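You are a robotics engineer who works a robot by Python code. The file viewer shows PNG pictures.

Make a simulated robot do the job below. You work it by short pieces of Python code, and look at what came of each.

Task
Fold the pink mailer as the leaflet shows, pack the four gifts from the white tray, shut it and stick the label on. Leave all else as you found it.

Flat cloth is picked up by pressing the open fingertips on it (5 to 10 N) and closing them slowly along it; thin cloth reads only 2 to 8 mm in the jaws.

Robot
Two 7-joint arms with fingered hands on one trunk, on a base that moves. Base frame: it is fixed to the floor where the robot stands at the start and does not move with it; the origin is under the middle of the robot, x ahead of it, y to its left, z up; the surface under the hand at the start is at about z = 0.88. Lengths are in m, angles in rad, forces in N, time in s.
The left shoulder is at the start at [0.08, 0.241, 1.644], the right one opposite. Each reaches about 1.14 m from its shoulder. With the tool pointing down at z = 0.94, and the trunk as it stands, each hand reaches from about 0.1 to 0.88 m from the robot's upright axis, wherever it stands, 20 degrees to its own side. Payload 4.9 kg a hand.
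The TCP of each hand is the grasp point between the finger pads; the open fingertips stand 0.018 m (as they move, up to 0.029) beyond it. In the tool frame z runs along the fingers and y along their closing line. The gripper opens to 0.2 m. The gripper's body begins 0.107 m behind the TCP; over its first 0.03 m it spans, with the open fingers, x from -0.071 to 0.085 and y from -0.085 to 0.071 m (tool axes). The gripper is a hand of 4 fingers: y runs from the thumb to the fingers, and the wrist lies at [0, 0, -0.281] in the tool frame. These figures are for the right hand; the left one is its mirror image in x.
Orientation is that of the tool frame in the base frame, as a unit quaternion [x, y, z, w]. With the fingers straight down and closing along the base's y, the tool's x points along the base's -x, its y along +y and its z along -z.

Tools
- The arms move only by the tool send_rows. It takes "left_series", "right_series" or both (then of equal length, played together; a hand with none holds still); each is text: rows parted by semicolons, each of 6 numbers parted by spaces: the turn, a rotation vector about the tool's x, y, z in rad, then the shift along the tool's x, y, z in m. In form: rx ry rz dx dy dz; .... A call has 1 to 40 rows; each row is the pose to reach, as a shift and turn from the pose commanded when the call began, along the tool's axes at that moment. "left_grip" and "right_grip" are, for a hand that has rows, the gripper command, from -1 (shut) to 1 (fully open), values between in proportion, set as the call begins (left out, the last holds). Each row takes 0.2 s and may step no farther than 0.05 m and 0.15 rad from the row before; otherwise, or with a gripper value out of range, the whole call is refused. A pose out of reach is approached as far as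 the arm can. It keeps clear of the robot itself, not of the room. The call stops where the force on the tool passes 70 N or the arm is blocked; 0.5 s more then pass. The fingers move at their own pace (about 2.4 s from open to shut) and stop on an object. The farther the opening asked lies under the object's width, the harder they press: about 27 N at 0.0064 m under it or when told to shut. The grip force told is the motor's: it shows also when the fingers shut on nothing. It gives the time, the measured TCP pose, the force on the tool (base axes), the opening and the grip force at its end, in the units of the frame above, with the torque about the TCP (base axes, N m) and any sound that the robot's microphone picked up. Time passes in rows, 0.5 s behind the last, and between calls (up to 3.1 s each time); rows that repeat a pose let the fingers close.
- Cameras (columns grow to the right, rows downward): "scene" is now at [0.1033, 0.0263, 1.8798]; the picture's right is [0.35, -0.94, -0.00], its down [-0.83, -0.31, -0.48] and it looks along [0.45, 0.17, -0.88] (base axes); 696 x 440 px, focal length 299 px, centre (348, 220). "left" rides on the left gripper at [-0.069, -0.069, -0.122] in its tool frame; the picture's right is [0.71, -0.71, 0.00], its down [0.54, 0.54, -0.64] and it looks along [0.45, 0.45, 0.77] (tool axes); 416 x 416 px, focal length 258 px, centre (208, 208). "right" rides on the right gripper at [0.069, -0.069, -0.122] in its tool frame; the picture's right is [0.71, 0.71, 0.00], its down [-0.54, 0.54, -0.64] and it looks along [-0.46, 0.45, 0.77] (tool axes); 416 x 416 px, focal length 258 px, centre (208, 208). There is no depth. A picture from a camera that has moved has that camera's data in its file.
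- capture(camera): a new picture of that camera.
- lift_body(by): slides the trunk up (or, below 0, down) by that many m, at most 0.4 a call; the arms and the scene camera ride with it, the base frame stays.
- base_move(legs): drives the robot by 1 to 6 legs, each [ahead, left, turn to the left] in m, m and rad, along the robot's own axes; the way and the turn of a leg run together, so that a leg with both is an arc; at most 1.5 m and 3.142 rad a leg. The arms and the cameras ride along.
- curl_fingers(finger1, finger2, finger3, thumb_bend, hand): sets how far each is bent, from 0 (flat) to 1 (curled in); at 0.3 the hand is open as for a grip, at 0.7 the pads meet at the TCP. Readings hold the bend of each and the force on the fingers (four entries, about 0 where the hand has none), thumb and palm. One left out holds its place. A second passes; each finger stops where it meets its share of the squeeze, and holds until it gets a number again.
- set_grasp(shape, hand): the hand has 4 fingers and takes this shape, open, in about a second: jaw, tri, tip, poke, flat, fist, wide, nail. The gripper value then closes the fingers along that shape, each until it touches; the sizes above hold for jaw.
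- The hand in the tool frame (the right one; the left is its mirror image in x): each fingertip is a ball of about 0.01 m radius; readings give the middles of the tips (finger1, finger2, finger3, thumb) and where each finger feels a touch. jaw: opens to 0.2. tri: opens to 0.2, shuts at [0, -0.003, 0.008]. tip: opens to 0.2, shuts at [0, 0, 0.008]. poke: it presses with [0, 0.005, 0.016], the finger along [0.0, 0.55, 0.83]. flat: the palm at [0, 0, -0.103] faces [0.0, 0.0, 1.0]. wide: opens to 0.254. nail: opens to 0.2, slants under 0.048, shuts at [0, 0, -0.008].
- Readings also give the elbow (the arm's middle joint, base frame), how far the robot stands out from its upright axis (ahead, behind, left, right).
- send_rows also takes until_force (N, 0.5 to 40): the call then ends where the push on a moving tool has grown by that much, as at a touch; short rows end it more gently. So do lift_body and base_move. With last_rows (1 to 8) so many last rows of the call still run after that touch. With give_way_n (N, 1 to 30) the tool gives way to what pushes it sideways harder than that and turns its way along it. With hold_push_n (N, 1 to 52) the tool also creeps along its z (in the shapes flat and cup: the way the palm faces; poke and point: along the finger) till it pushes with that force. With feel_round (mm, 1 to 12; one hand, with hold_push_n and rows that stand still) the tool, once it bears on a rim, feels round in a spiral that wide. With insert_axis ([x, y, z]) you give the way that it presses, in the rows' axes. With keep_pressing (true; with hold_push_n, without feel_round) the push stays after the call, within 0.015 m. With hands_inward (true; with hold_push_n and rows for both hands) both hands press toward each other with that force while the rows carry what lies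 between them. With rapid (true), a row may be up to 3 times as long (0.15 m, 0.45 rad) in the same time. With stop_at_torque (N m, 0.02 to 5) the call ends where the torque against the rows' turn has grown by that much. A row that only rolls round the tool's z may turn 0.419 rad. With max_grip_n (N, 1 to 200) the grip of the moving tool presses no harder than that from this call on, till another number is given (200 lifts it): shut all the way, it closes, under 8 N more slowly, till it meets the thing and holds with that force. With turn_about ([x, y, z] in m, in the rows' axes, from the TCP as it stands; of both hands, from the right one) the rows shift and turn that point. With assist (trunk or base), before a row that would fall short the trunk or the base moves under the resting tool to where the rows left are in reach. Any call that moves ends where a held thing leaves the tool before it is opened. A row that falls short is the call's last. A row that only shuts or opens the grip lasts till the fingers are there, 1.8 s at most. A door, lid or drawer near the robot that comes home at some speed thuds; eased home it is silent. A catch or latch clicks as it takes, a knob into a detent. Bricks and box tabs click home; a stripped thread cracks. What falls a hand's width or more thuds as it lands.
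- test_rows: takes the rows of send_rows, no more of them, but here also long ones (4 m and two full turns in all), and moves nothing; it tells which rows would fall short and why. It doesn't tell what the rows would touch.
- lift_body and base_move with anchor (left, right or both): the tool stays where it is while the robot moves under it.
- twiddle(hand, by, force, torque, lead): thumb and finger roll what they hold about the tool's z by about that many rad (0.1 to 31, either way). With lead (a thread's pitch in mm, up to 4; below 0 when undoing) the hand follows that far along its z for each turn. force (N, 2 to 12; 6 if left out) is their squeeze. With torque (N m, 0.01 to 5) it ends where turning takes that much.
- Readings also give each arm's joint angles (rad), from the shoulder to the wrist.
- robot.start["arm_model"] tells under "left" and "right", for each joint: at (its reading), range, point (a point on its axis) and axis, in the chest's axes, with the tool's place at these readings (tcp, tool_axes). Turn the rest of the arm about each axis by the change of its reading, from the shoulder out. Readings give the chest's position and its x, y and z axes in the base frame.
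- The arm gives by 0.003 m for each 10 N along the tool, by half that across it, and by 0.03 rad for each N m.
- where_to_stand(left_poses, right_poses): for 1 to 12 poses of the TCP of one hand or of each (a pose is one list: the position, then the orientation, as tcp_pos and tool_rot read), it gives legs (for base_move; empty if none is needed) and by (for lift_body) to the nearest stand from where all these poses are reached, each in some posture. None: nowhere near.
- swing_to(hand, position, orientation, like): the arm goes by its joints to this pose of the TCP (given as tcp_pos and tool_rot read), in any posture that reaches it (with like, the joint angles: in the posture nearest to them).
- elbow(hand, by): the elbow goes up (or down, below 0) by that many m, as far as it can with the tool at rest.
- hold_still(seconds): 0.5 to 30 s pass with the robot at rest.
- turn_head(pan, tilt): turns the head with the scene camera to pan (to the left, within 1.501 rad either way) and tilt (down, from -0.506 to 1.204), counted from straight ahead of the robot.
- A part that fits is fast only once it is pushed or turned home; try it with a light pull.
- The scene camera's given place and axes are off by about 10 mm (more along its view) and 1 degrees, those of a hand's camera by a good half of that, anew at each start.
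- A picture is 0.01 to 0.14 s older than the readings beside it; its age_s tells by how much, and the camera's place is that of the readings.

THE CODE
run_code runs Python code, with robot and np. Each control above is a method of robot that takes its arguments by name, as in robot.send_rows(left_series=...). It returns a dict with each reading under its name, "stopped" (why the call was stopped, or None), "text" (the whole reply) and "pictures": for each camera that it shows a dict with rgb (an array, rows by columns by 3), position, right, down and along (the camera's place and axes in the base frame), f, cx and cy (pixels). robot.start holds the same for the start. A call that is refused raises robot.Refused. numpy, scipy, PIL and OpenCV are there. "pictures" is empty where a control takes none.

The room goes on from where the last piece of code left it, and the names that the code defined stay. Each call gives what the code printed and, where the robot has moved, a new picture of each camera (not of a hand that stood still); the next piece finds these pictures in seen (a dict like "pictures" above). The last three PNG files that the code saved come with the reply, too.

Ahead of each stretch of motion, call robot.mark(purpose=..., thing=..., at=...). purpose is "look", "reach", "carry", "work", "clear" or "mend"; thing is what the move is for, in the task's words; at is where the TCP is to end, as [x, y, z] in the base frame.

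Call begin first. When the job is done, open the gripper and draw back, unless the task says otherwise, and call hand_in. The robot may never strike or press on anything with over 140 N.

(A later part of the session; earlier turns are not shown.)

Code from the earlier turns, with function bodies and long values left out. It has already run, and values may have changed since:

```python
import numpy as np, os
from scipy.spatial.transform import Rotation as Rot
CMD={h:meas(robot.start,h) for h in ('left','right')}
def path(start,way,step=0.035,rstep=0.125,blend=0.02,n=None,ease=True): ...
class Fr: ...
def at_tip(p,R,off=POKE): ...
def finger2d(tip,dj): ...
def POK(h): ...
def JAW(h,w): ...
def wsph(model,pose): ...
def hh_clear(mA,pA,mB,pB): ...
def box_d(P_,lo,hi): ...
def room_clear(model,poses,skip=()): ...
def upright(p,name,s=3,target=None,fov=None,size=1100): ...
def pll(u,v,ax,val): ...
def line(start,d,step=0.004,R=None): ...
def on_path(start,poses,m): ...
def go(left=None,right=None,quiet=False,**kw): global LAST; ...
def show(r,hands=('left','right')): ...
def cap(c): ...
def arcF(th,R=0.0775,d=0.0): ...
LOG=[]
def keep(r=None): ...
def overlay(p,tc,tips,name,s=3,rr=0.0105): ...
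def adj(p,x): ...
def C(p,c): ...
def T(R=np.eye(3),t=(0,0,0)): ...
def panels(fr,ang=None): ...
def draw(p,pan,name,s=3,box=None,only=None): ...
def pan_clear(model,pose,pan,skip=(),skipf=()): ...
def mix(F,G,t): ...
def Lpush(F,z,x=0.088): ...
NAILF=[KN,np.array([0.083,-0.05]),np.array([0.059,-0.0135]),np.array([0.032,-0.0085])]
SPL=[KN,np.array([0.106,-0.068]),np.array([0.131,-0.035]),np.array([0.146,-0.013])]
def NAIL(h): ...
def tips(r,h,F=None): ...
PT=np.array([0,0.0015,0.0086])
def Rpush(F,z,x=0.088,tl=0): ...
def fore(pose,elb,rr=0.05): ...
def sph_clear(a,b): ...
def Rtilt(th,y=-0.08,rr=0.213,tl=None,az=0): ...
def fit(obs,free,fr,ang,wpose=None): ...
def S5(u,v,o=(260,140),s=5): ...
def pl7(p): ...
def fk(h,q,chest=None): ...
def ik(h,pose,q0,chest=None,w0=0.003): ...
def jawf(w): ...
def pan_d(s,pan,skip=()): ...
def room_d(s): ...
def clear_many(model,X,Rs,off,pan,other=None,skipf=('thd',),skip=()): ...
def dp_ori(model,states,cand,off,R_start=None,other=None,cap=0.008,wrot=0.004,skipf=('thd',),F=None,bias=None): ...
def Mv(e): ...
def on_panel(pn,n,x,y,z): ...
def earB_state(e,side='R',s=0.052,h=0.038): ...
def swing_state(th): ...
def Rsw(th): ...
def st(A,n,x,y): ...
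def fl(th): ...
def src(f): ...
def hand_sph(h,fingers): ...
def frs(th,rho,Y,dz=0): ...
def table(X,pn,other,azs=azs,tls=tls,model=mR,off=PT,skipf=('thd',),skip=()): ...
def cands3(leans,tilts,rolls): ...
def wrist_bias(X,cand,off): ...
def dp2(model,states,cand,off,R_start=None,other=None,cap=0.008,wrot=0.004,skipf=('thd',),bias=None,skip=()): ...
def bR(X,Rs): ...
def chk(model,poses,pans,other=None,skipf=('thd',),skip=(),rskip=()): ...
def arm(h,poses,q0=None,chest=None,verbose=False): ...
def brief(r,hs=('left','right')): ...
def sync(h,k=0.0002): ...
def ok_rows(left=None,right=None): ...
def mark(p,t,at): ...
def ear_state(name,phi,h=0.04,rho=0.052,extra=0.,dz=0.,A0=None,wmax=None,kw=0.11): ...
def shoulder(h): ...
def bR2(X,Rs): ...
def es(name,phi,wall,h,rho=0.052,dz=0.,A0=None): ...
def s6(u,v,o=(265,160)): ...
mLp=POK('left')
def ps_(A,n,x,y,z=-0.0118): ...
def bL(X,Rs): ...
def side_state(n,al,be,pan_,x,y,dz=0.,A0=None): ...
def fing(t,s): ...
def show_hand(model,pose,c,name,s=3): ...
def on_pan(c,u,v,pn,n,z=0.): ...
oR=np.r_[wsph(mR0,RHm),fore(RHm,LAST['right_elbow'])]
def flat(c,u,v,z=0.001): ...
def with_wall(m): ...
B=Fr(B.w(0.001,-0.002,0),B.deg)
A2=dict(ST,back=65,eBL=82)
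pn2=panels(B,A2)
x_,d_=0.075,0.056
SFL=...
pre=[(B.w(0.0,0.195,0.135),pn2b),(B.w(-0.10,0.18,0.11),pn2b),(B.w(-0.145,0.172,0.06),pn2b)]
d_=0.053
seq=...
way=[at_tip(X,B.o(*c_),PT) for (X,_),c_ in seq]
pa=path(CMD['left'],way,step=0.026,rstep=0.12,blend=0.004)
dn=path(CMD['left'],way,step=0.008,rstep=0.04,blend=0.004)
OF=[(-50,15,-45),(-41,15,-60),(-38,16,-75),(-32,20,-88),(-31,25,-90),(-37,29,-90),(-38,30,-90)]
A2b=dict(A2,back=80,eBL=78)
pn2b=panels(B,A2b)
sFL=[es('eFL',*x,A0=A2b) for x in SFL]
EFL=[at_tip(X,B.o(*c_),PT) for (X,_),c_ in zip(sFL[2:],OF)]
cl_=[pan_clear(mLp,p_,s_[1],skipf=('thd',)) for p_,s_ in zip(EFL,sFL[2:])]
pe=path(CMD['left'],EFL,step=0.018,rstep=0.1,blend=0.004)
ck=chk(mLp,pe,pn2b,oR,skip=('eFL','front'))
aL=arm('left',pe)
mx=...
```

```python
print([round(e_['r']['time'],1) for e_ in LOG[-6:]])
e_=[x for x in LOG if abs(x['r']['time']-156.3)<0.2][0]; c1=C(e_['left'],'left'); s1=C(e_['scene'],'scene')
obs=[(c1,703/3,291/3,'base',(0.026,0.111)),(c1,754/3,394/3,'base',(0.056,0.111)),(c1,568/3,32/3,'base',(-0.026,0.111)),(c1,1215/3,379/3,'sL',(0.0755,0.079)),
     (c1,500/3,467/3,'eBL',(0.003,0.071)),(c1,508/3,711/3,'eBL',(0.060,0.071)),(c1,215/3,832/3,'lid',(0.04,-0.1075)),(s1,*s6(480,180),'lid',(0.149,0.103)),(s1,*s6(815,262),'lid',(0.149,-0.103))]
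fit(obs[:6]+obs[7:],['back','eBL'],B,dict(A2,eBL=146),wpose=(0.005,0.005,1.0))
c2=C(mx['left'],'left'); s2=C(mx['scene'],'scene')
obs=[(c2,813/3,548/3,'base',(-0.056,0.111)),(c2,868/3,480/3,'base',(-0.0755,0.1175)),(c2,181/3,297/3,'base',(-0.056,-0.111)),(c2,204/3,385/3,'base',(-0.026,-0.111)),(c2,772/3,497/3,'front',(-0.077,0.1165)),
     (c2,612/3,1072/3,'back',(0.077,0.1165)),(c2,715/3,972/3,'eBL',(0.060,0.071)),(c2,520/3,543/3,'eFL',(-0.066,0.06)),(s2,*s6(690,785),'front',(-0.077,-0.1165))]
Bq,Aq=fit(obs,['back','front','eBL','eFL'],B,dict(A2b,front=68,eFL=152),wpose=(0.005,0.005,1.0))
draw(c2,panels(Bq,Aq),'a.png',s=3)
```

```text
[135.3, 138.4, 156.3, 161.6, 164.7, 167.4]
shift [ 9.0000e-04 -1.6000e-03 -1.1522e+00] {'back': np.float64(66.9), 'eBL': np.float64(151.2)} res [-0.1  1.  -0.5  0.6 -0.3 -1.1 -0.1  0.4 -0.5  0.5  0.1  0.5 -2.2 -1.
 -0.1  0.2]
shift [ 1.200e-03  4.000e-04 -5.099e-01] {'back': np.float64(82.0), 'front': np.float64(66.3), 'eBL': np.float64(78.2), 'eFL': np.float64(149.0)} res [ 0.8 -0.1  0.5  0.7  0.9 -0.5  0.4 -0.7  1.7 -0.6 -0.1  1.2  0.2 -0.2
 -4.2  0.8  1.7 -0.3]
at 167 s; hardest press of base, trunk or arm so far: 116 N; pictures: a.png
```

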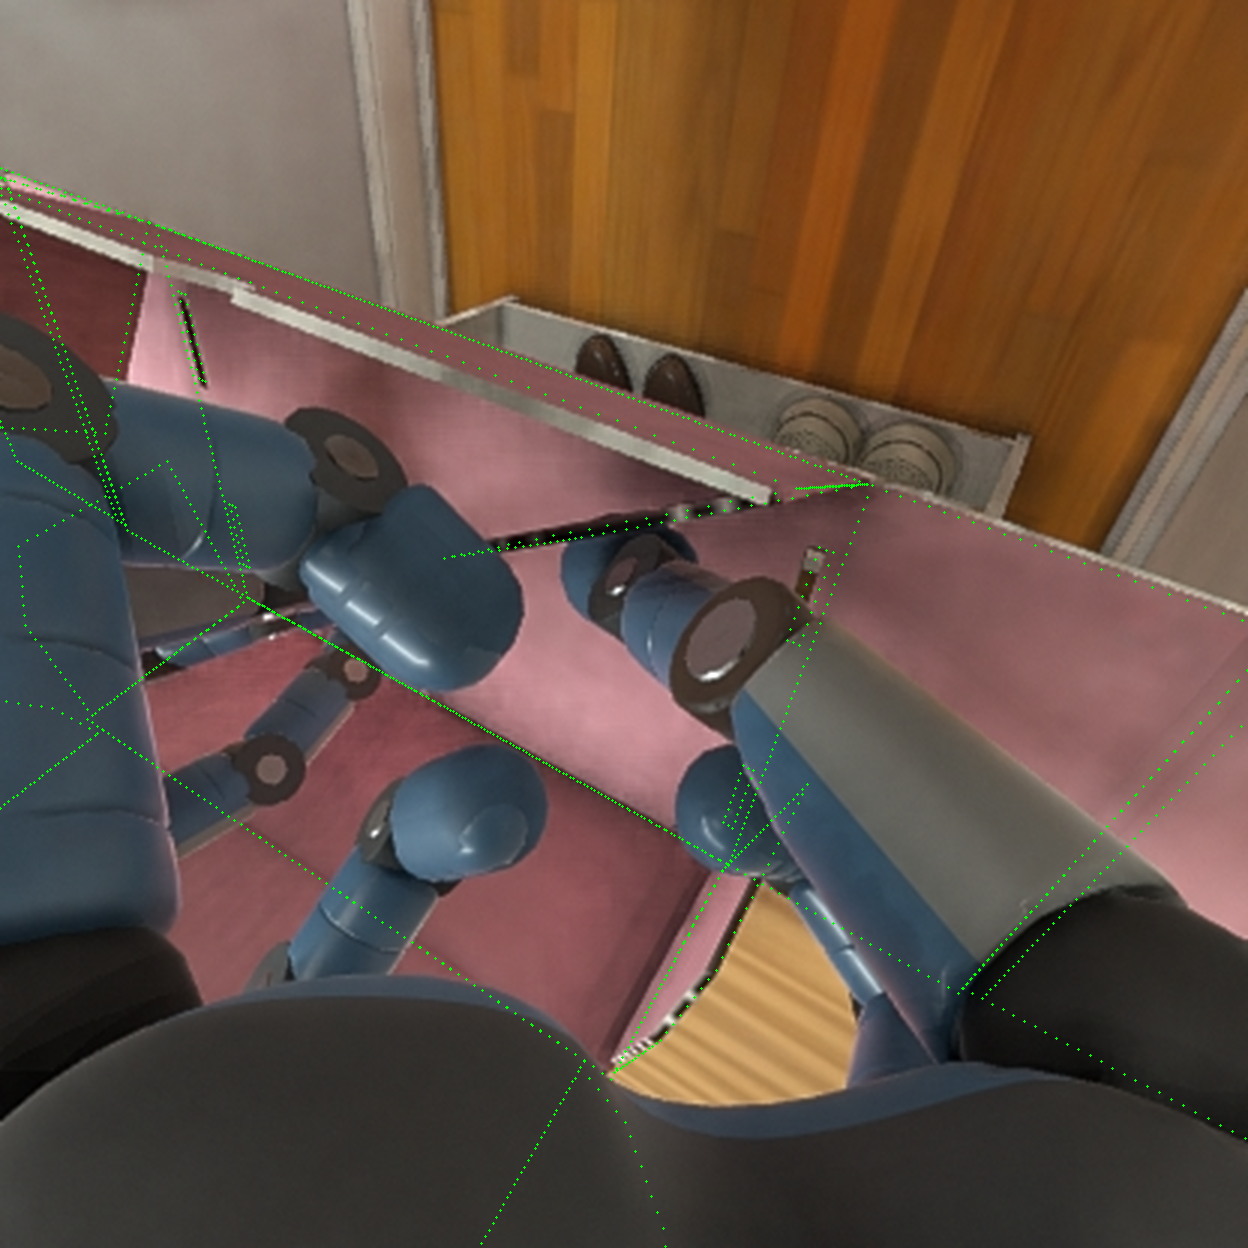

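```python
B=Fr(B.w(0.001,0,0),B.deg-0.4)
A4=dict(A2b,back=81,front=67,eFL=86,eBL=78); pn4=panels(B,A4); A5=dict(A4,eBL=86); pn5=panels(B,A5); A6=dict(A5,front=82); pn6=panels(B,A6)
sts=[es('eFL',135,67,0.03,A0=A4),es('eFL',110,67,0.034,A0=A4),es('eFL',90,67,0.04,A0=A4),(es('eFL',72,67,0.044,A0=A4)[0],pn4),
     (es('eBL',68,81,0.045,0.062,A0=A4)[0],pn4),es('eBL',100,81,0.045,0.062,A0=A4),(es('eBL',72,81,0.047,0.064,A0=A4)[0],pn5),
     (B.w(-0.06,0.152,0.066),pn5),(B.w(-0.128,0.135,0.062),pn5),ps_(A5,'front',-0.06,0.098,-0.02),ps_(dict(A5,front=80),'front',-0.06,0.098),ps_(dict(A5,front=90.5),'front',-0.06,0.098),(ps_(dict(A5,front=72),'front',-0.056,0.105)[0],pn6),
     (B.w(-0.108,0.165,0.012),pn6),side_state('L',0,0,'s',-0.098,0.062,-0.007,A0=A6),side_state('L',0,0,'s',-0.058,0.062,-0.005,A0=A6)]
with_wall(0.008)
candL=[(az,tl_,ln) for ln in range(-90,21,10) for tl_ in range(10,81,10) for az in range(-70,21,10)]
o_=dp2(mLp,sts,candL,PT,R_start=CMD['left'][1],other=oR,bias=bL,cap=0.011); with_wall(0)
ps=[at_tip(X,B.o(*c_[0]),PT) for (X,_),c_ in zip(sts,o_)]
for p_,(X,pn_),c_ in zip(ps,sts,o_): print(B.b(X).round(3),c_,pan_clear(mLp,p_,pn_,skipf=('thd',)),room_clear(mLp,[p_]))
print(arm('left',path(CMD['left'],ps)))
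```

```text
[-0.046  0.088  0.045] ((-30, 30, -90), 0.0062) (0.0062, 'eFL', 'thm') {'table': (0.038, 'f3m', 0), 'wall': (0.033, 'wrist', 0)}
[-0.04   0.11   0.052] ((-20, 20, -90), 0.0083) (0.0083, 'eFL', 'thm') {}
[-0.043  0.128  0.057] ((-20, 20, -80), 0.0112) (0.0112, 'eFL', 'thm') {'wall': (0.039, 'wrist', 0)}
[-0.051  0.144  0.058] ((-20, 20, -60), 0.0119) (0.0119, 'eFL', 'f1d') {'wall': (0.034, 'wrist', 0)}
[0.03  0.151 0.053] ((-20, 30, -20), 0.0119) (0.0119, 'dL', 'f2p') {}
[0.02  0.117 0.054] ((-30, 30, -40), 0.011) (0.011, 'eFL', 'thm') {}
[0.026 0.147 0.055] ((-20, 30, -30), 0.0126) (0.0126, 'dL', 'f2p') {}
[-0.06   0.152  0.066] ((-20, 30, -30), 0.0166) (0.0166, 'eFL', 'f1d') {'wall': (0.035, 'wrist', 0)}
[-0.128  0.135  0.062] ((-20, 30, -30), 0.0328) (0.0328, 'eFL', 'f2m') {}
[-0.117  0.098  0.047] ((-20, 30, -30), 0.019) (0.019, 'front', 'f2d') {}
[-0.098  0.098  0.057] ((-20, 30, -30), 0.0196) (0.0196, 'front', 'thm') {}
[-0.087  0.098  0.06 ] ((-20, 30, -30), 0.0219) (0.0219, 'front', 'thm') {}
[-0.104  0.105  0.05 ] ((-20, 40, -20), 0.0219) (0.0219, 'front', 'f2d') {}
[-0.108  0.165  0.012] ((-20, 50, -10), 0.026) (0.026, 'front', 'f2m') {}
[-0.098  0.18  -0.019] ((-20, 60, 0), 0.0272) (0.0272, 'front', 'f2p') {'wall': (0.036, 'f3p', 0)}
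[-0.058  0.18  -0.017] ((-10, 70, 10), 0.0125) (0.0125, 'sL', 'thm') {'table': (0.014, 'thd', 0)}
{'margin': (0.03, 7, 23), 'err': np.float64(0.0004), 'wall': np.float64(0.031), 'furn': np.float64(0.214), 'q': array([ 1.  , -0.49, -0.15,  1.16,  2.18, -0.68, -2.97])}
at 167 s; hardest press of base, trunk or arm so far: 116 N; pictures: none, as the robot has not moved
```

```python
X0,pn0=side_state('L',0,0,'s',-0.058,0.062,-0.004,A0=A6); X1,_=side_state('L',0,0,'s',-0.098,0.062,-0.007,A0=A6)
for c_ in [(-20,35,0),(-10,40,0),(0,45,0),(-10,45,10),(0,45,20),(10,45,25),(0,55,20),(30,45,0),(30,45,20),(45,45,20)]:
    pp=[at_tip(X1,B.o(*c_),PT),at_tip(X0,B.o(*c_),PT)]
    a_=arm('left',path(CMD['left'],ps[:13]+pp,step=0.025,rstep=0.1))
    print(c_,a_['margin'],a_['q'],pan_clear(mLp,pp[1],pn0,skipf=('thd',)),room_clear(mLp,pp))
```

```text
(-20, 35, 0) (0.43, 6, 1) [ 0.43 -0.49 -0.04  1.64  0.3  -0.58 -0.88] (-0.0027, 'sL', 'thm') {'wall': (0.037, 'f3p', 0), 'table': (0.015, 'thd', 1)}
(-10, 40, 0) (0.43, 6, 1) [ 0.45 -0.51 -0.04  1.6   0.47 -0.47 -0.88] (0.0001, 'sL', 'thm') {'wall': (0.033, 'f3p', 0), 'table': (0.015, 'thd', 1)}
(0, 45, 0) (0.43, 6, 1) [ 0.4  -0.52 -0.01  1.56  0.69 -0.36 -0.9 ] (-0.0055, 'front', 'f1m') {'wall': (0.031, 'f3p', 0), 'table': (0.015, 'thd', 1)}
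(-10, 45, 10) (0.43, 6, 1) [ 0.58 -0.54 -0.13  1.56  0.39 -0.28 -0.94] (0.001, 'sL', 'f1m') {'table': (0.015, 'thd', 1)}
(0, 45, 20) (0.43, 6, 1) [ 0.9  -0.59 -0.29  1.55  0.23 -0.23 -0.86] (-0.0072, 'sL', 'f1d') {'table': (0.015, 'thd', 1)}
(10, 45, 25) (0.43, 6, 1) [ 1.07 -0.63 -0.35  1.54  0.21 -0.2  -0.8 ] (-0.0141, 'front', 'f1p') {'table': (0.015, 'thd', 1)}
(0, 55, 20) (0.43, 6, 1) [ 0.63 -0.55 -0.22  1.43  0.54  0.08 -0.99] (-0.0011, 'sL', 'f1d') {'table': (0.015, 'thd', 1)}
(30, 45, 0) (0.43, 6, 1) [ 0.62 -0.53 -0.08  1.56  0.79 -0.44 -0.6 ] (-0.0125, 'eFL', 'f1m') {'table': (0.015, 'thd', 1)}
(30, 45, 20) (0.43, 6, 1) [ 1.03 -0.61 -0.31  1.55  0.46 -0.26 -0.64] (-0.0134, 'front', 'f1p') {'table': (0.015, 'thd', 1)}
(45, 45, 20) (0.43, 6, 1) [ 1.09 -0.63 -0.32  1.55  0.56 -0.28 -0.53] (-0.0113, 'front', 'f1p') {'table': (0.014, 'thd', 1)}
at 167 s; hardest press of base, trunk or arm so far: 116 N; pictures: none, as the robot has not moved
```

```python
OO=[(-33,29,-90),(-24,23,-88),(-21,21,-78),(-20,22,-58),(-20,30,-24),(-27,30,-34),(-21,30,-30),(-20,30,-30),(-20,30,-30),(-20,30,-30),(-20,30,-30),(-20,30,-28),(-20,33,-20),(-17,38,-6),(-14,42,4),(-14,42,4)]
PP=[X for X,_ in sts]; PP[-2]=X1; PP[-1]=X0
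way=[at_tip(X,B.o(*c_),PT) for X,c_ in zip(PP,OO)]
print([pan_clear(mLp,p_,s_[1],skipf=('thd',))[0] for p_,s_ in zip(way,sts)])
pa1=path(CMD['left'],way[:7],step=0.024,rstep=0.12,blend=0.003); pa2=path(pa1[-1],way[7:],step=0.024,rstep=0.12,blend=0.003)
d1=path(way[3],way[4:5],step=0.005,ease=False); d2=path(way[6],way[7:10],step=0.005,blend=0.003,ease=False); d3=path(way[12],way[13:],step=0.005,blend=0.003,ease=False)
print(len(pa1),len(pa2),chk(mLp,d1,pn4,oR,skipf=()),chk(mLp,d2,pn5,oR,skipf=()),chk(mLp,d3,pn6,oR,skipf=()),sep='\n')
aL=arm('left',pa1+pa2); ck=chk(mLp,pa1+pa2,pn6,oR); print(aL,ck['other'])
good=min(chk(mLp,d_,p_,skipf=())['pan'][0] for d_,p_ in ((d1,pn4),(d2,pn5),(d3,pn6)))>-0.002 and ck['other']>0.008 and aL['margin'][0]>0.3 and aL['wall']>0.015
if good and ok_rows(pa1+pa2):
    mark('work','left ears of the pink mailer',pa1[-1][0])
    r=go(left=pa1,quiet=True); brief(r,['left']); mx=keep(r)
    if not r['stopped']:
        mark('work','front wall of the pink mailer (stand it up again), then under the left side wall',pa2[-1][0])
        r=go(left=pa2,quiet=True); brief(r); now=keep(r); print(tips(r,'left',B).round(4)[3],r.get('left_touch'))
        draw(C(now['scene'],'scene'),pn6,'b.png',s=6,box=(265,160,445,325)); draw(C(now['left'],'left'),pn6,'a.png',s=3); draw(C(now['right'],'right'),pn6,'c.png',s=3)
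```

```text
[0.0068, 0.0091, 0.0112, 0.0122, 0.0107, 0.0085, 0.0132, 0.0166, 0.0328, 0.019, 0.0196, 0.022, 0.0188, 0.0218, 0.0228, 0.0006]
11
18
{'pan': (0.0013, 'eFL', 'f1d', 9), 'room': {'wall': (0.029, 'wrist', 0)}, 'other': 0.066}
{'pan': (0.0021, 'eFL', 'f1d', 4), 'room': {'wall': (0.035, 'wrist', 16)}, 'other': 0.065}
{'pan': (0.0005, 'sL', 'thd', 28), 'room': {'wall': (0.038, 'f3p', 22), 'table': (0.015, 'thd', 28)}, 'other': 0.08}
{'margin': (0.44, 6, 1), 'err': np.float64(0.0), 'wall': np.float64(0.025), 'furn': np.float64(0.216), 'q': array([ 0.44, -0.52, -0.05,  1.59,  0.4 , -0.38, -0.9 ])} 0.05
t 170.0 stopped None
  left [0.4996, 0.2875, 0.9434] F [0.9, 0.5, 1.0] ff [0.0, 0.0, 0.0, 0.0, 0.0, 0.0] w 0.0001 q [0.323, -0.3, 0.019, 1.73, 0.422, -1.079, -0.77] elb [-0.0052, 0.2086, 1.2855]
t 175.2 stopped None
  left [0.4115, 0.3098, 0.871] F [0.4, -0.5, -0.4] ff [0.0, 0.0, 0.0, 0.0, 0.0, 0.1] w 0.0001 q [0.183, -0.525, 0.033, 1.583, 0.19, -0.326, -0.532] elb [-0.1049, 0.2044, 1.3175]
  right [0.5022, 0.1028, 0.9035] F [-2.5, -1.5, 34.8] ff [0.1, 19.9, 0.0, 0.0, 24.1, 0.0] w 0.0 q [-0.072, 0.059, -0.634, 1.361, 0.066, -1.122, -1.695] elb [0.1342, -0.2124, 1.2774]
[-0.0583  0.1794 -0.0157] None
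at 175 s; hardest press of base, trunk or arm so far: 116 N; pictures: scene, left, b.png, a.png, c.png
```

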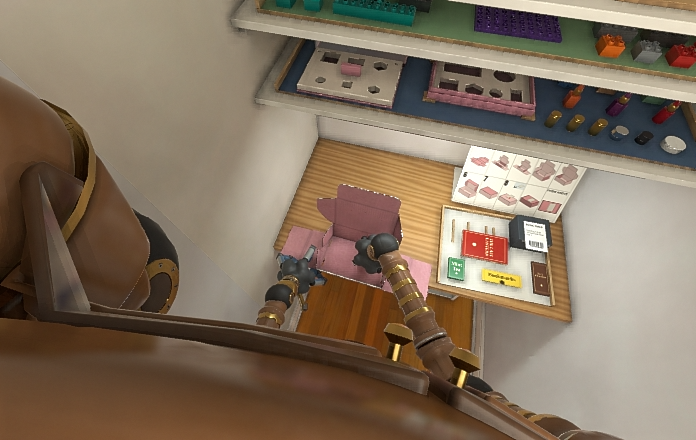

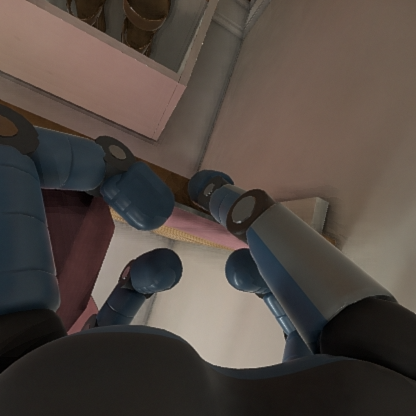

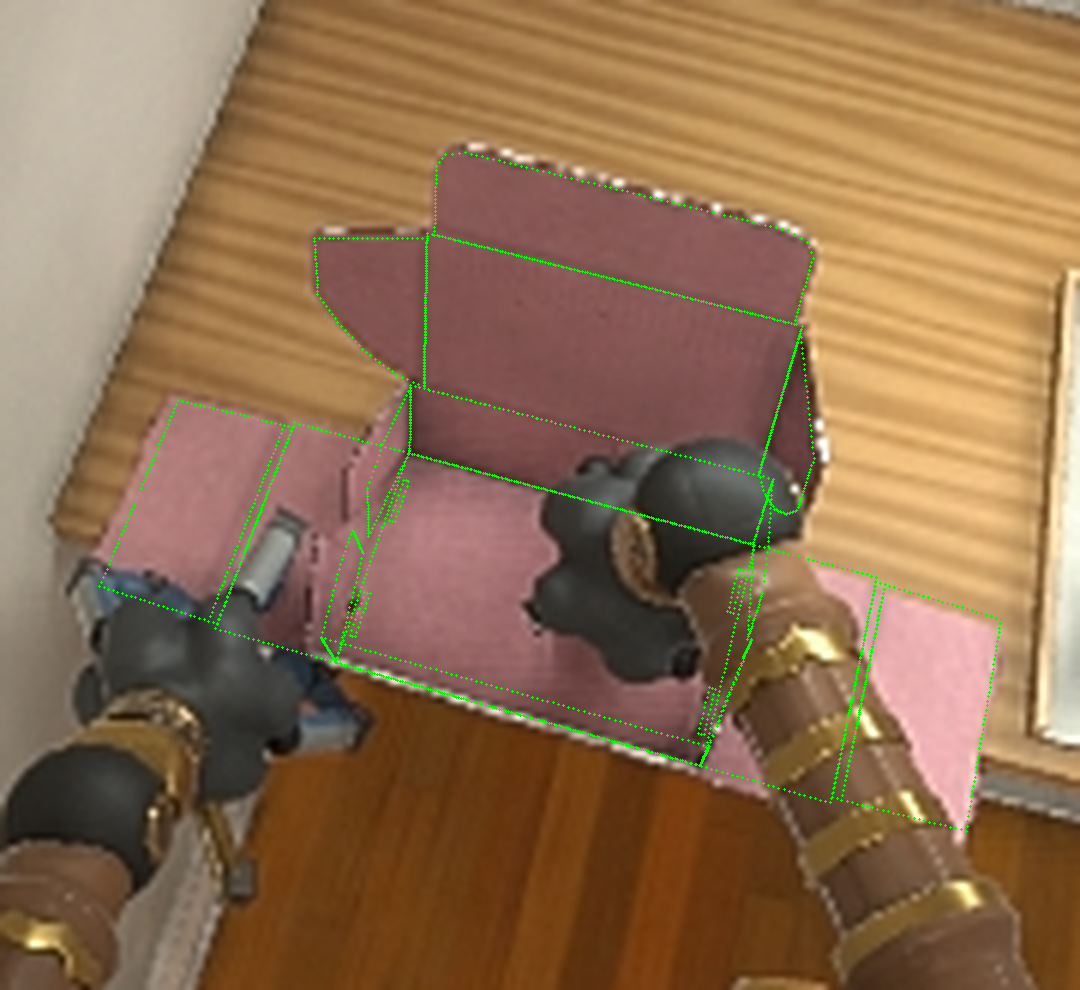

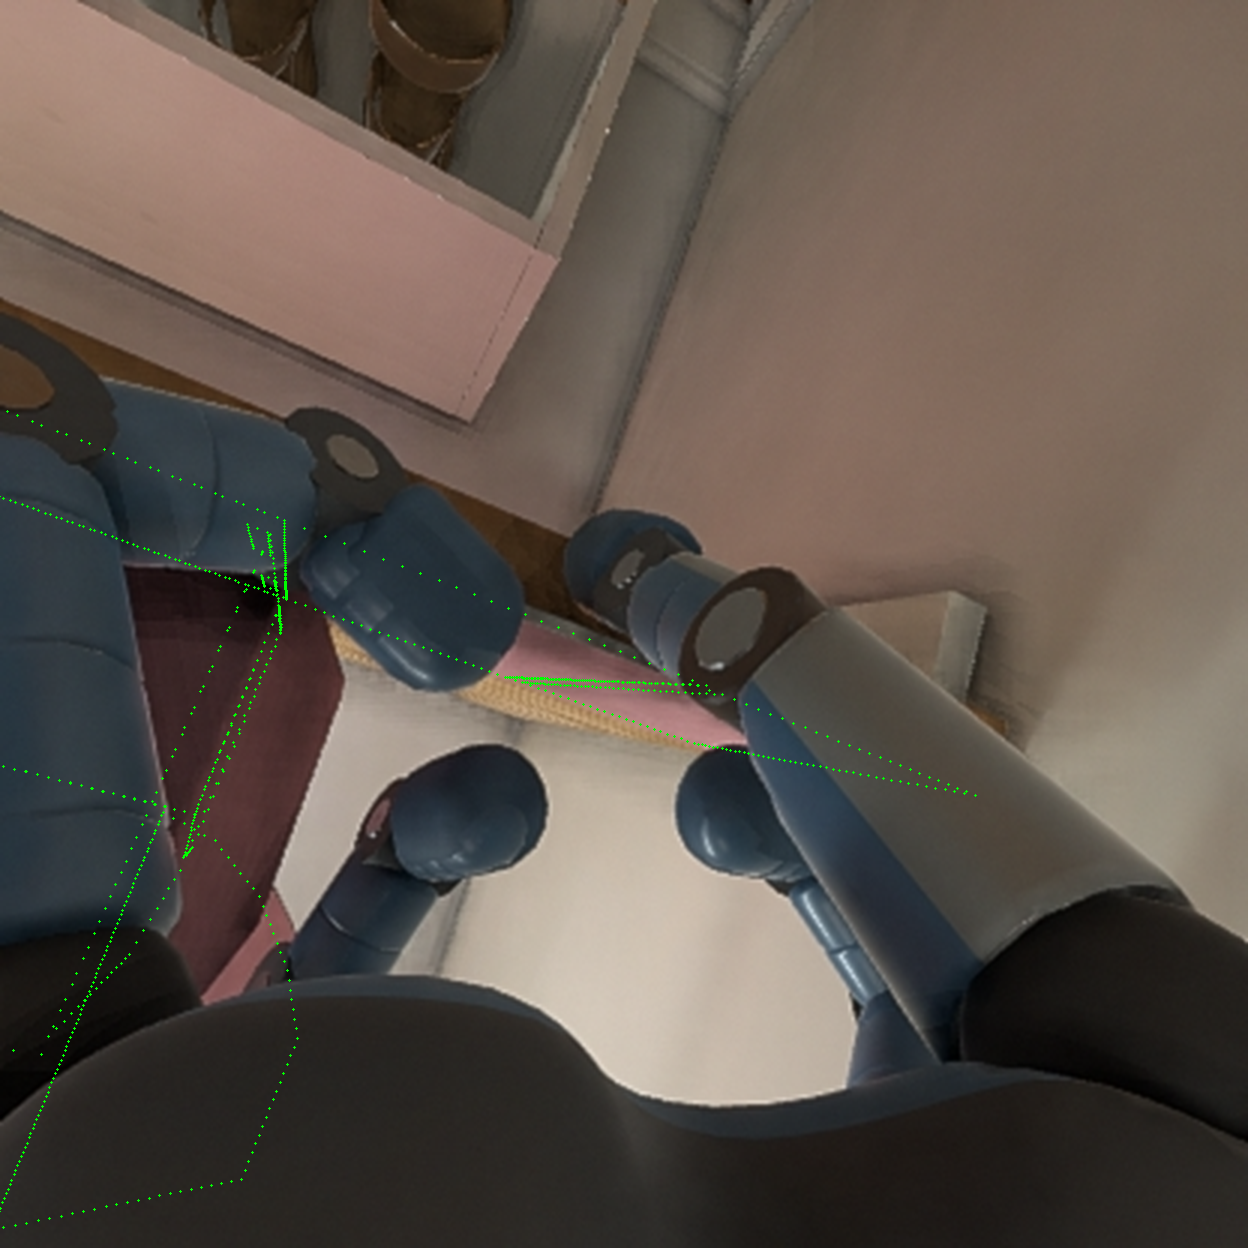

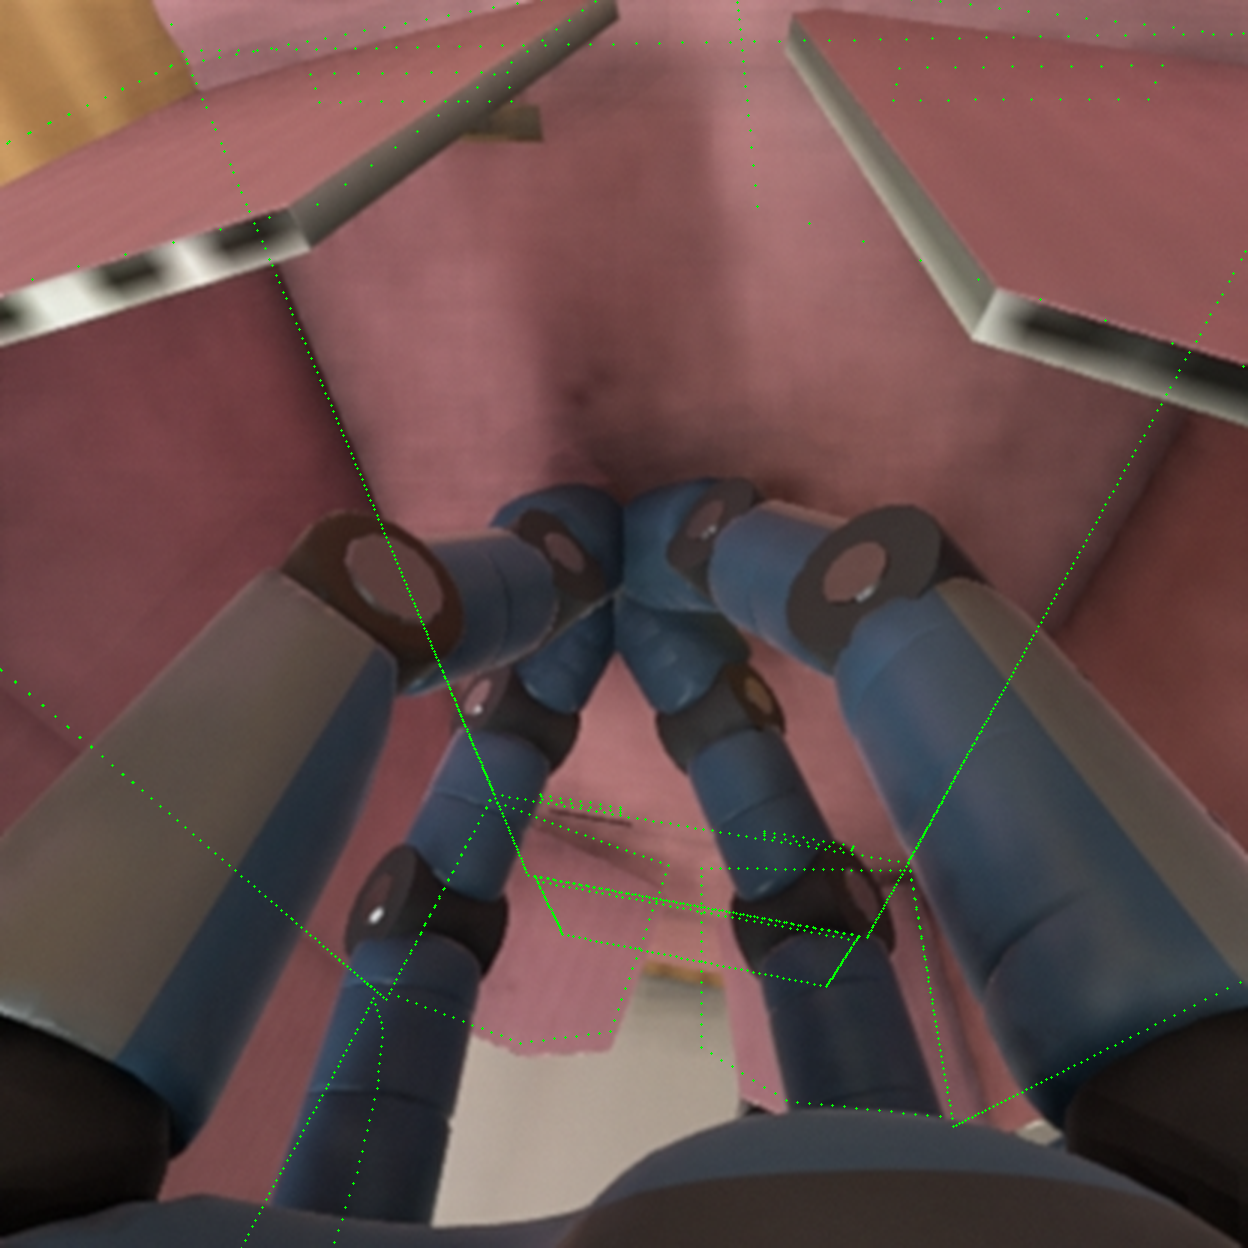

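```python
A7=dict(back=80,front=80,dR=70,eFR=82,eBR=82,eFL=70,eBL=76)
def sst(al,be,pan_,x,y,dz=0.,lean=None):
    A=dict(A7); t=np.clip((al-25)/35,0,1); A['front']=A['back']=80-9*t if lean is None else 90-lean
    t2=np.clip((al-45)/40,0,1); A['eFL']=70+20*t2; A['eBL']=76+14*t2; A['sL']=al; A['iL']=be; pn=panels(B,A)
    return on_panel(pn,pan_+'L',x,y,-0.0118+dz),pn
SL=[(0,0,'s',-0.058,0.063),(14,0,'s',-0.058,0.066),(28,0,'s',-0.057,0.072),(42,1,'i',-0.054,0.006),(55,3,'i',-0.048,0.024),(67,5,'i',-0.04,0.044),(77,7,'i',-0.028,0.058),(84,8,'i',-0.016,0.061),(89,8,'i',-0.008,0.062)]
sL=[sst(*x) for x in SL]; sL.append(sst(89,8,'i',-0.008,0.062,lean=0))
with_wall(0.008)
candL=[(az,tl_,ln) for ln in range(-50,21,10) for tl_ in range(20,46,5) for az in range(-40,101,10)]
Rgoal=B.o(88,31,-36)
def bL2(X,Rs):
    b_=bL(X,Rs)
    if X[2]>B.c[2]+0.144: b_=b_+0.02*(Rot.from_matrix(Rs).inv()*Rot.from_matrix(Rgoal)).magnitude()
    return b_
o_=dp2(mLp,sL,candL,PT,R_start=CMD['left'][1],other=oR,bias=bL2,wrot=0.002); with_wall(0)
ps=[at_tip(X,B.o(*c_[0]),PT) for (X,_),c_ in zip(sL,o_)]
for p_,(X,pn_),c_ in zip(ps,sL,o_): print(B.b(X).round(3),c_,pan_clear(mLp,p_,pn_,skipf=('thd',)),room_clear(mLp,[p_]))
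print(arm('left',path(CMD['left'],ps)))
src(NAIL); print(np.round(SPL,3),np.round(NAILF,3))
```

```text
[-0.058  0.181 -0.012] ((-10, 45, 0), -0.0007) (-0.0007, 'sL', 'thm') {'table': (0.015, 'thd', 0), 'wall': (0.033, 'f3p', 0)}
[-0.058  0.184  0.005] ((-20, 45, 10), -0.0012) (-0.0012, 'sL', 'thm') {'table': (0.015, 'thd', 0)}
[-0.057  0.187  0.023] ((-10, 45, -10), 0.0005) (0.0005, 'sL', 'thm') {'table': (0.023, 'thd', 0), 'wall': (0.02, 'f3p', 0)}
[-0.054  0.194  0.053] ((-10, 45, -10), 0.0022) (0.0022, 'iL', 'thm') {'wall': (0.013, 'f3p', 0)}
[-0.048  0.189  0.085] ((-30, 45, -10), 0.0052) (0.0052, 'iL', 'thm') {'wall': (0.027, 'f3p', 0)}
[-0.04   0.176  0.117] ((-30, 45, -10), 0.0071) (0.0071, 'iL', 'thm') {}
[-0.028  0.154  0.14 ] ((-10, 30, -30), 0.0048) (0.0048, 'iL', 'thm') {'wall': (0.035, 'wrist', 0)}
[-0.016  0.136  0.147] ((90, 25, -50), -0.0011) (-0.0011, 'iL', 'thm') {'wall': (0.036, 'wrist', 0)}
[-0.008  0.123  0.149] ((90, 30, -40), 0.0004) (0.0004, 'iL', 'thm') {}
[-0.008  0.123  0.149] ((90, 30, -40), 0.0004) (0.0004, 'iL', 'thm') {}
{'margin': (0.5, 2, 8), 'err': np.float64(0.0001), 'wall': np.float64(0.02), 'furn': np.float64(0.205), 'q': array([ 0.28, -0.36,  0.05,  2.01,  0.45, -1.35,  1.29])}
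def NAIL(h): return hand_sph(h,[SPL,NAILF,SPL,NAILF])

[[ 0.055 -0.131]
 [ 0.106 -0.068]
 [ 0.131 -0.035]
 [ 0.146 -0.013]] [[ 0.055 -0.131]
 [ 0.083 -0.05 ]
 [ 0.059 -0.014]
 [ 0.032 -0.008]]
at 175 s; hardest press of base, trunk or arm so far: 116 N; pictures: none, as the robot has not moved
```

```python
ROLL=[(90,8,0.062),(91,30,0.062),(91,55,0.058),(90,80,0.05),(90,105,0.044),(90,130,0.04),(90,155,0.038),(90,170,0.037),(90,180,0.036)]
def rst(al,be,s,x=0.0,dz=0.,lean=0,n='L',A0=None):
    A=dict(A7 if A0 is None else A0,front=90-lean,back=90-lean); A['eF'+n]=A['eB'+n]=90; A['s'+n]=al; A['i'+n]=be; pn=panels(B,A)
    return on_panel(pn,'i'+n,x,s*(1 if n=='L' else -1),-0.0118+dz),pn
sR_=[rst(*x) for x in ROLL]; print([B.b(X).round(3).tolist() for X,_ in sR_])
for o3 in [(0,31,-38),(-10,31,-38),(10,31,-38),(0,28,-30),(0,33,-45)]:
    print(o3,[pan_clear(mLp,at_tip(X,B.o(*o3),PT),pn_,skipf=('thd',)) for X,pn_ in sR_])
def TIP(h,w): f=jawf(w); return hand_sph(h,[SPL,f,SPL,f])
pq=panels(B,dict(A7,front=71,back=71)); pu=panels(B,dict(A7,front=91,back=91))
for az in (0,180):
  for tl_ in (35,45,55):
    for z_ in (0.045,0.055,0.065):
        ps_q=at_tip(B.w(0,-0.092,z_),B.o(az,tl_,90)); 
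        print(az,tl_,z_,pan_clear(TIP('right',0.2),ps_q,pq,skip=('dR',)),pan_clear(TIP('right',0.2),ps_q,{'dR':pq['dR']}),pan_clear(TIP('right',0.156),ps_q,pu,skip=('dR',),skipf=('thd','f2d')),pan_clear(TIP('right',0.156),ps_q,{'dR':pu['dR']}),room_clear(TIP('right',0.2),[ps_q]))
```

```text
[[0.0, 0.12, 0.149], [-0.0, 0.093, 0.145], [-0.0, 0.072, 0.127], [0.0, 0.066, 0.105], [0.0, 0.067, 0.084], [0.0, 0.074, 0.066], [0.0, 0.085, 0.052], [0.0, 0.093, 0.046], [0.0, 0.1, 0.044]]
(0, 31, -38) [(0.0061, 'iL', 'thm'), (0.0098, 'iL', 'thm'), (0.0058, 'lid', 'f2p'), (0.0058, 'lid', 'f2p'), (0.0058, 'lid', 'f2p'), (-0.0005, 'rL', 'f3d'), (-0.0019, 'iL', 'thp'), (-0.0117, 'iL', 'thp'), (-0.0138, 'rL', 'thp')]
(-10, 31, -38) [(0.0087, 'iL', 'thm'), (0.0081, 'tuck', 'f2p'), (0.008, 'lid', 'f2p'), (0.008, 'lid', 'f2p'), (0.0073, 'iL', 'thm'), (0.0018, 'rL', 'f3d'), (-0.0074, 'iL', 'thp'), (-0.0136, 'rL', 'thp'), (-0.0129, 'sL', 'thm')]
(10, 31, -38) [(0.0036, 'iL', 'thm'), (0.008, 'iL', 'thm'), (0.0059, 'dL', 'f2p'), (0.0059, 'lid', 'f2p'), (0.0053, 'sL', 'f3m'), (-0.0032, 'sL', 'f3d'), (-0.0012, 'sL', 'f3d'), (-0.0059, 'rL', 'thp'), (-0.0114, 'iL', 'thp')]
(0, 28, -30) [(0.0047, 'iL', 'thm'), (0.0076, 'tuck', 'f2p'), (0.0057, 'lid', 'f2p'), (0.0057, 'lid', 'f2p'), (0.0057, 'lid', 'f2p'), (0.0016, 'sL', 'f3d'), (-0.0024, 'rL', 'f3d'), (-0.0075, 'iL', 'thp'), (-0.0123, 'rL', 'thp')]
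(0, 33, -45) [(0.0074, 'iL', 'thm'), (0.0094, 'dL', 'f2p'), (0.0037, 'lid', 'f2p'), (0.0037, 'lid', 'f2p'), (0.0037, 'lid', 'f2p'), (-0.0012, 'rL', 'f3d'), (-0.0049, 'iL', 'thp'), (-0.0124, 'rL', 'thp'), (-0.0126, 'iL', 'thm')]
0 35 0.045 (-0.0084, 'front', 'thm') (-0.0069, 'dR', 'f2m') (-0.008, 'iR', 'f3d') (-0.0166, 'dR', 'kn') {'table': (-0.026, 'f3d', 0)}
0 35 0.055 (-0.0094, 'lid', 'f2m') (-0.0094, 'dR', 'f2m') (-0.0091, 'iR', 'f3d') (-0.0168, 'dR', 'kn') {'table': (-0.021, 'f3d', 0)}
0 35 0.065 (-0.0126, 'lid', 'f2m') (-0.0126, 'dR', 'f2m') (-0.0103, 'iR', 'f3d') (-0.0135, 'dR', 'kn') {'table': (-0.011, 'f3d', 0)}
0 45 0.045 (-0.0095, 'front', 'thm') (-0.001, 'dR', 'f2m') (-0.0094, 'iR', 'f3m') (-0.004, 'dR', 'f1p') {'table': (-0.028, 'f3m', 0)}
0 45 0.055 (-0.0077, 'front', 'thm') (-0.0073, 'dR', 'f2m') (-0.0066, 'iR', 'f3m') (-0.0041, 'dR', 'f1p') {'table': (-0.025, 'f3d', 0)}
0 45 0.065 (-0.0102, 'iR', 'f3m') (-0.0094, 'dR', 'f2m') (-0.0102, 'iR', 'f3m') (-0.0036, 'dR', 'f1p') {'table': (-0.024, 'f3d', 0)}
0 55 0.045 (-0.0127, 'iR', 'f3p') (0.0034, 'dR', 'f2m') (-0.0127, 'iR', 'f3p') (-0.0054, 'dR', 'f1p') {'table': (-0.024, 'f3m', 0)}
0 55 0.055 (-0.0116, 'iR', 'f3m') (-0.004, 'dR', 'f2m') (-0.0116, 'iR', 'f3m') (-0.0055, 'dR', 'f1p') {'table': (-0.025, 'f3m', 0)}
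0 55 0.065 (-0.0085, 'iR', 'f3m') (-0.0062, 'dR', 'f2d') (-0.0085, 'iR', 'f3m') (-0.0057, 'dR', 'f1p') {'table': (-0.028, 'f3m', 0)}
180 35 0.045 (-0.0084, 'front', 'f2m') (-0.0069, 'dR', 'thm') (-0.008, 'iR', 'f1d') (-0.0166, 'dR', 'kn') {'table': (-0.026, 'f1d', 0)}
180 35 0.055 (-0.0094, 'lid', 'thm') (-0.0094, 'dR', 'thm') (-0.0091, 'iR', 'f1d') (-0.0168, 'dR', 'kn') {'table': (-0.021, 'f1d', 0)}
180 35 0.065 (-0.0126, 'lid', 'thm') (-0.0126, 'dR', 'thm') (-0.0103, 'iR', 'f1d') (-0.0135, 'dR', 'kn') {'table': (-0.011, 'f1d', 0)}
180 45 0.045 (-0.0095, 'front', 'f2m') (-0.001, 'dR', 'thm') (-0.0094, 'iR', 'f1m') (-0.004, 'dR', 'f3p') {'table': (-0.028, 'f1m', 0)}
180 45 0.055 (-0.0077, 'front', 'f2m') (-0.0073, 'dR', 'thm') (-0.0066, 'iR', 'f1m') (-0.0041, 'dR', 'f3p') {'table': (-0.025, 'f1d', 0)}
180 45 0.065 (-0.0102, 'iR', 'f1m') (-0.0094, 'dR', 'thm') (-0.0102, 'iR', 'f1m') (-0.0036, 'dR', 'f3p') {'table': (-0.024, 'f1d', 0)}
180 55 0.045 (-0.0127, 'iR', 'f1p') (0.0034, 'dR', 'thm') (-0.0127, 'iR', 'f1p') (-0.0054, 'dR', 'f3p') {'table': (-0.024, 'f1m', 0)}
180 55 0.055 (-0.0116, 'iR', 'f1m') (-0.004, 'dR', 'thm') (-0.0116, 'iR', 'f1m') (-0.0055, 'dR', 'f3p') {'table': (-0.025, 'f1m', 0)}
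180 55 0.065 (-0.0085, 'iR', 'f1m') (-0.0062, 'dR', 'thd') (-0.0085, 'iR', 'f1m') (-0.0057, 'dR', 'f3p') {'table': (-0.028, 'f1m', 0)}
at 175 s; hardest press of base, trunk or arm so far: 116 N; pictures: none, as the robot has not moved
```

```python
pn7=panels(B,A7)
F2=[(62,80,0.04,0.052),(85,80,0.038,0.052),(108,77,0.034,0.052),(130,71,0.03,0.052),(150,65,0.027,0.052),(166,61,0.025,0.052),(168,57,0.025,0.052)]
sF2=[(X1,pn7),(B.w(-0.102,0.178,0.03),pn7)]+[es('eFL',*x,A0=A7) for x in F2]; sF2[2]=(sF2[2][0],pn7)
with_wall(0.008)
candL=[(az,tl_,ln) for ln in range(-100,11,10) for tl_ in range(10,46,5) for az in range(-90,11,10)]
o_=dp2(mLp,sF2,candL,PT,R_start=CMD['left'][1],other=oR,bias=bL,cap=0.009); with_wall(0)
ps=[at_tip(X,B.o(*c_[0]),PT) for (X,_),c_ in zip(sF2,o_)]
for p_,(X,pn_),c_ in zip(ps,sF2,o_): print(B.b(X).round(3),c_,pan_clear(mLp,p_,pn_,skipf=('thd',)),room_clear(mLp,[p_]))
print(arm('left',path(CMD['left'],ps)))
```

```text
[-0.098  0.18  -0.019] ((-20, 20, -20), 0.0087) (0.0087, 'eFL', 'f2p') {'table': (0.031, 'f2m', 0), 'wall': (0.031, 'f3p', 0)}
[-0.102  0.178  0.03 ] ((-20, 15, -40), 0.0193) (0.0193, 'eFL', 'f2m') {'wall': (0.03, 'f3p', 0)}
[-0.043  0.151  0.046] ((-30, 15, -90), 0.0063) (0.0063, 'eBL', 'f2m') {'table': (0.039, 'thd', 0), 'wall': (0.039, 'wrist', 0)}
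[-0.032  0.133  0.046] ((-30, 20, -100), 0.007) (0.007, 'eFL', 'f1d') {'table': (0.037, 'thd', 0), 'wall': (0.037, 'wrist', 0)}
[-0.031  0.112  0.045] ((-20, 25, -100), 0.0079) (0.0079, 'eFL', 'f1d') {'table': (0.036, 'thd', 0), 'wall': (0.035, 'wrist', 0)}
[-0.04   0.092  0.044] ((-30, 30, -100), 0.008) (0.008, 'eFL', 'f1d') {'table': (0.035, 'f3m', 0), 'wall': (0.032, 'wrist', 0)}
[-0.054  0.077  0.04 ] ((-40, 30, -100), 0.0056) (0.0056, 'eFL', 'thm') {'table': (0.033, 'f3m', 0)}
[-0.067  0.069  0.034] ((-50, 25, -100), 0.0031) (0.0031, 'eFL', 'thm') {'table': (0.034, 'f3m', 0)}
[-0.07   0.068  0.033] ((-50, 25, -100), 0.0036) (0.0036, 'eFL', 'thm') {'table': (0.034, 'f3m', 0)}
{'margin': (0.37, 6, 10), 'err': np.float64(0.0), 'wall': np.float64(0.028), 'furn': np.float64(0.195), 'q': array([-0.04, -0.2 ,  0.21,  1.62,  0.46, -1.55, -1.01])}
at 175 s; hardest press of base, trunk or arm so far: 116 N; pictures: none, as the robot has not moved
```

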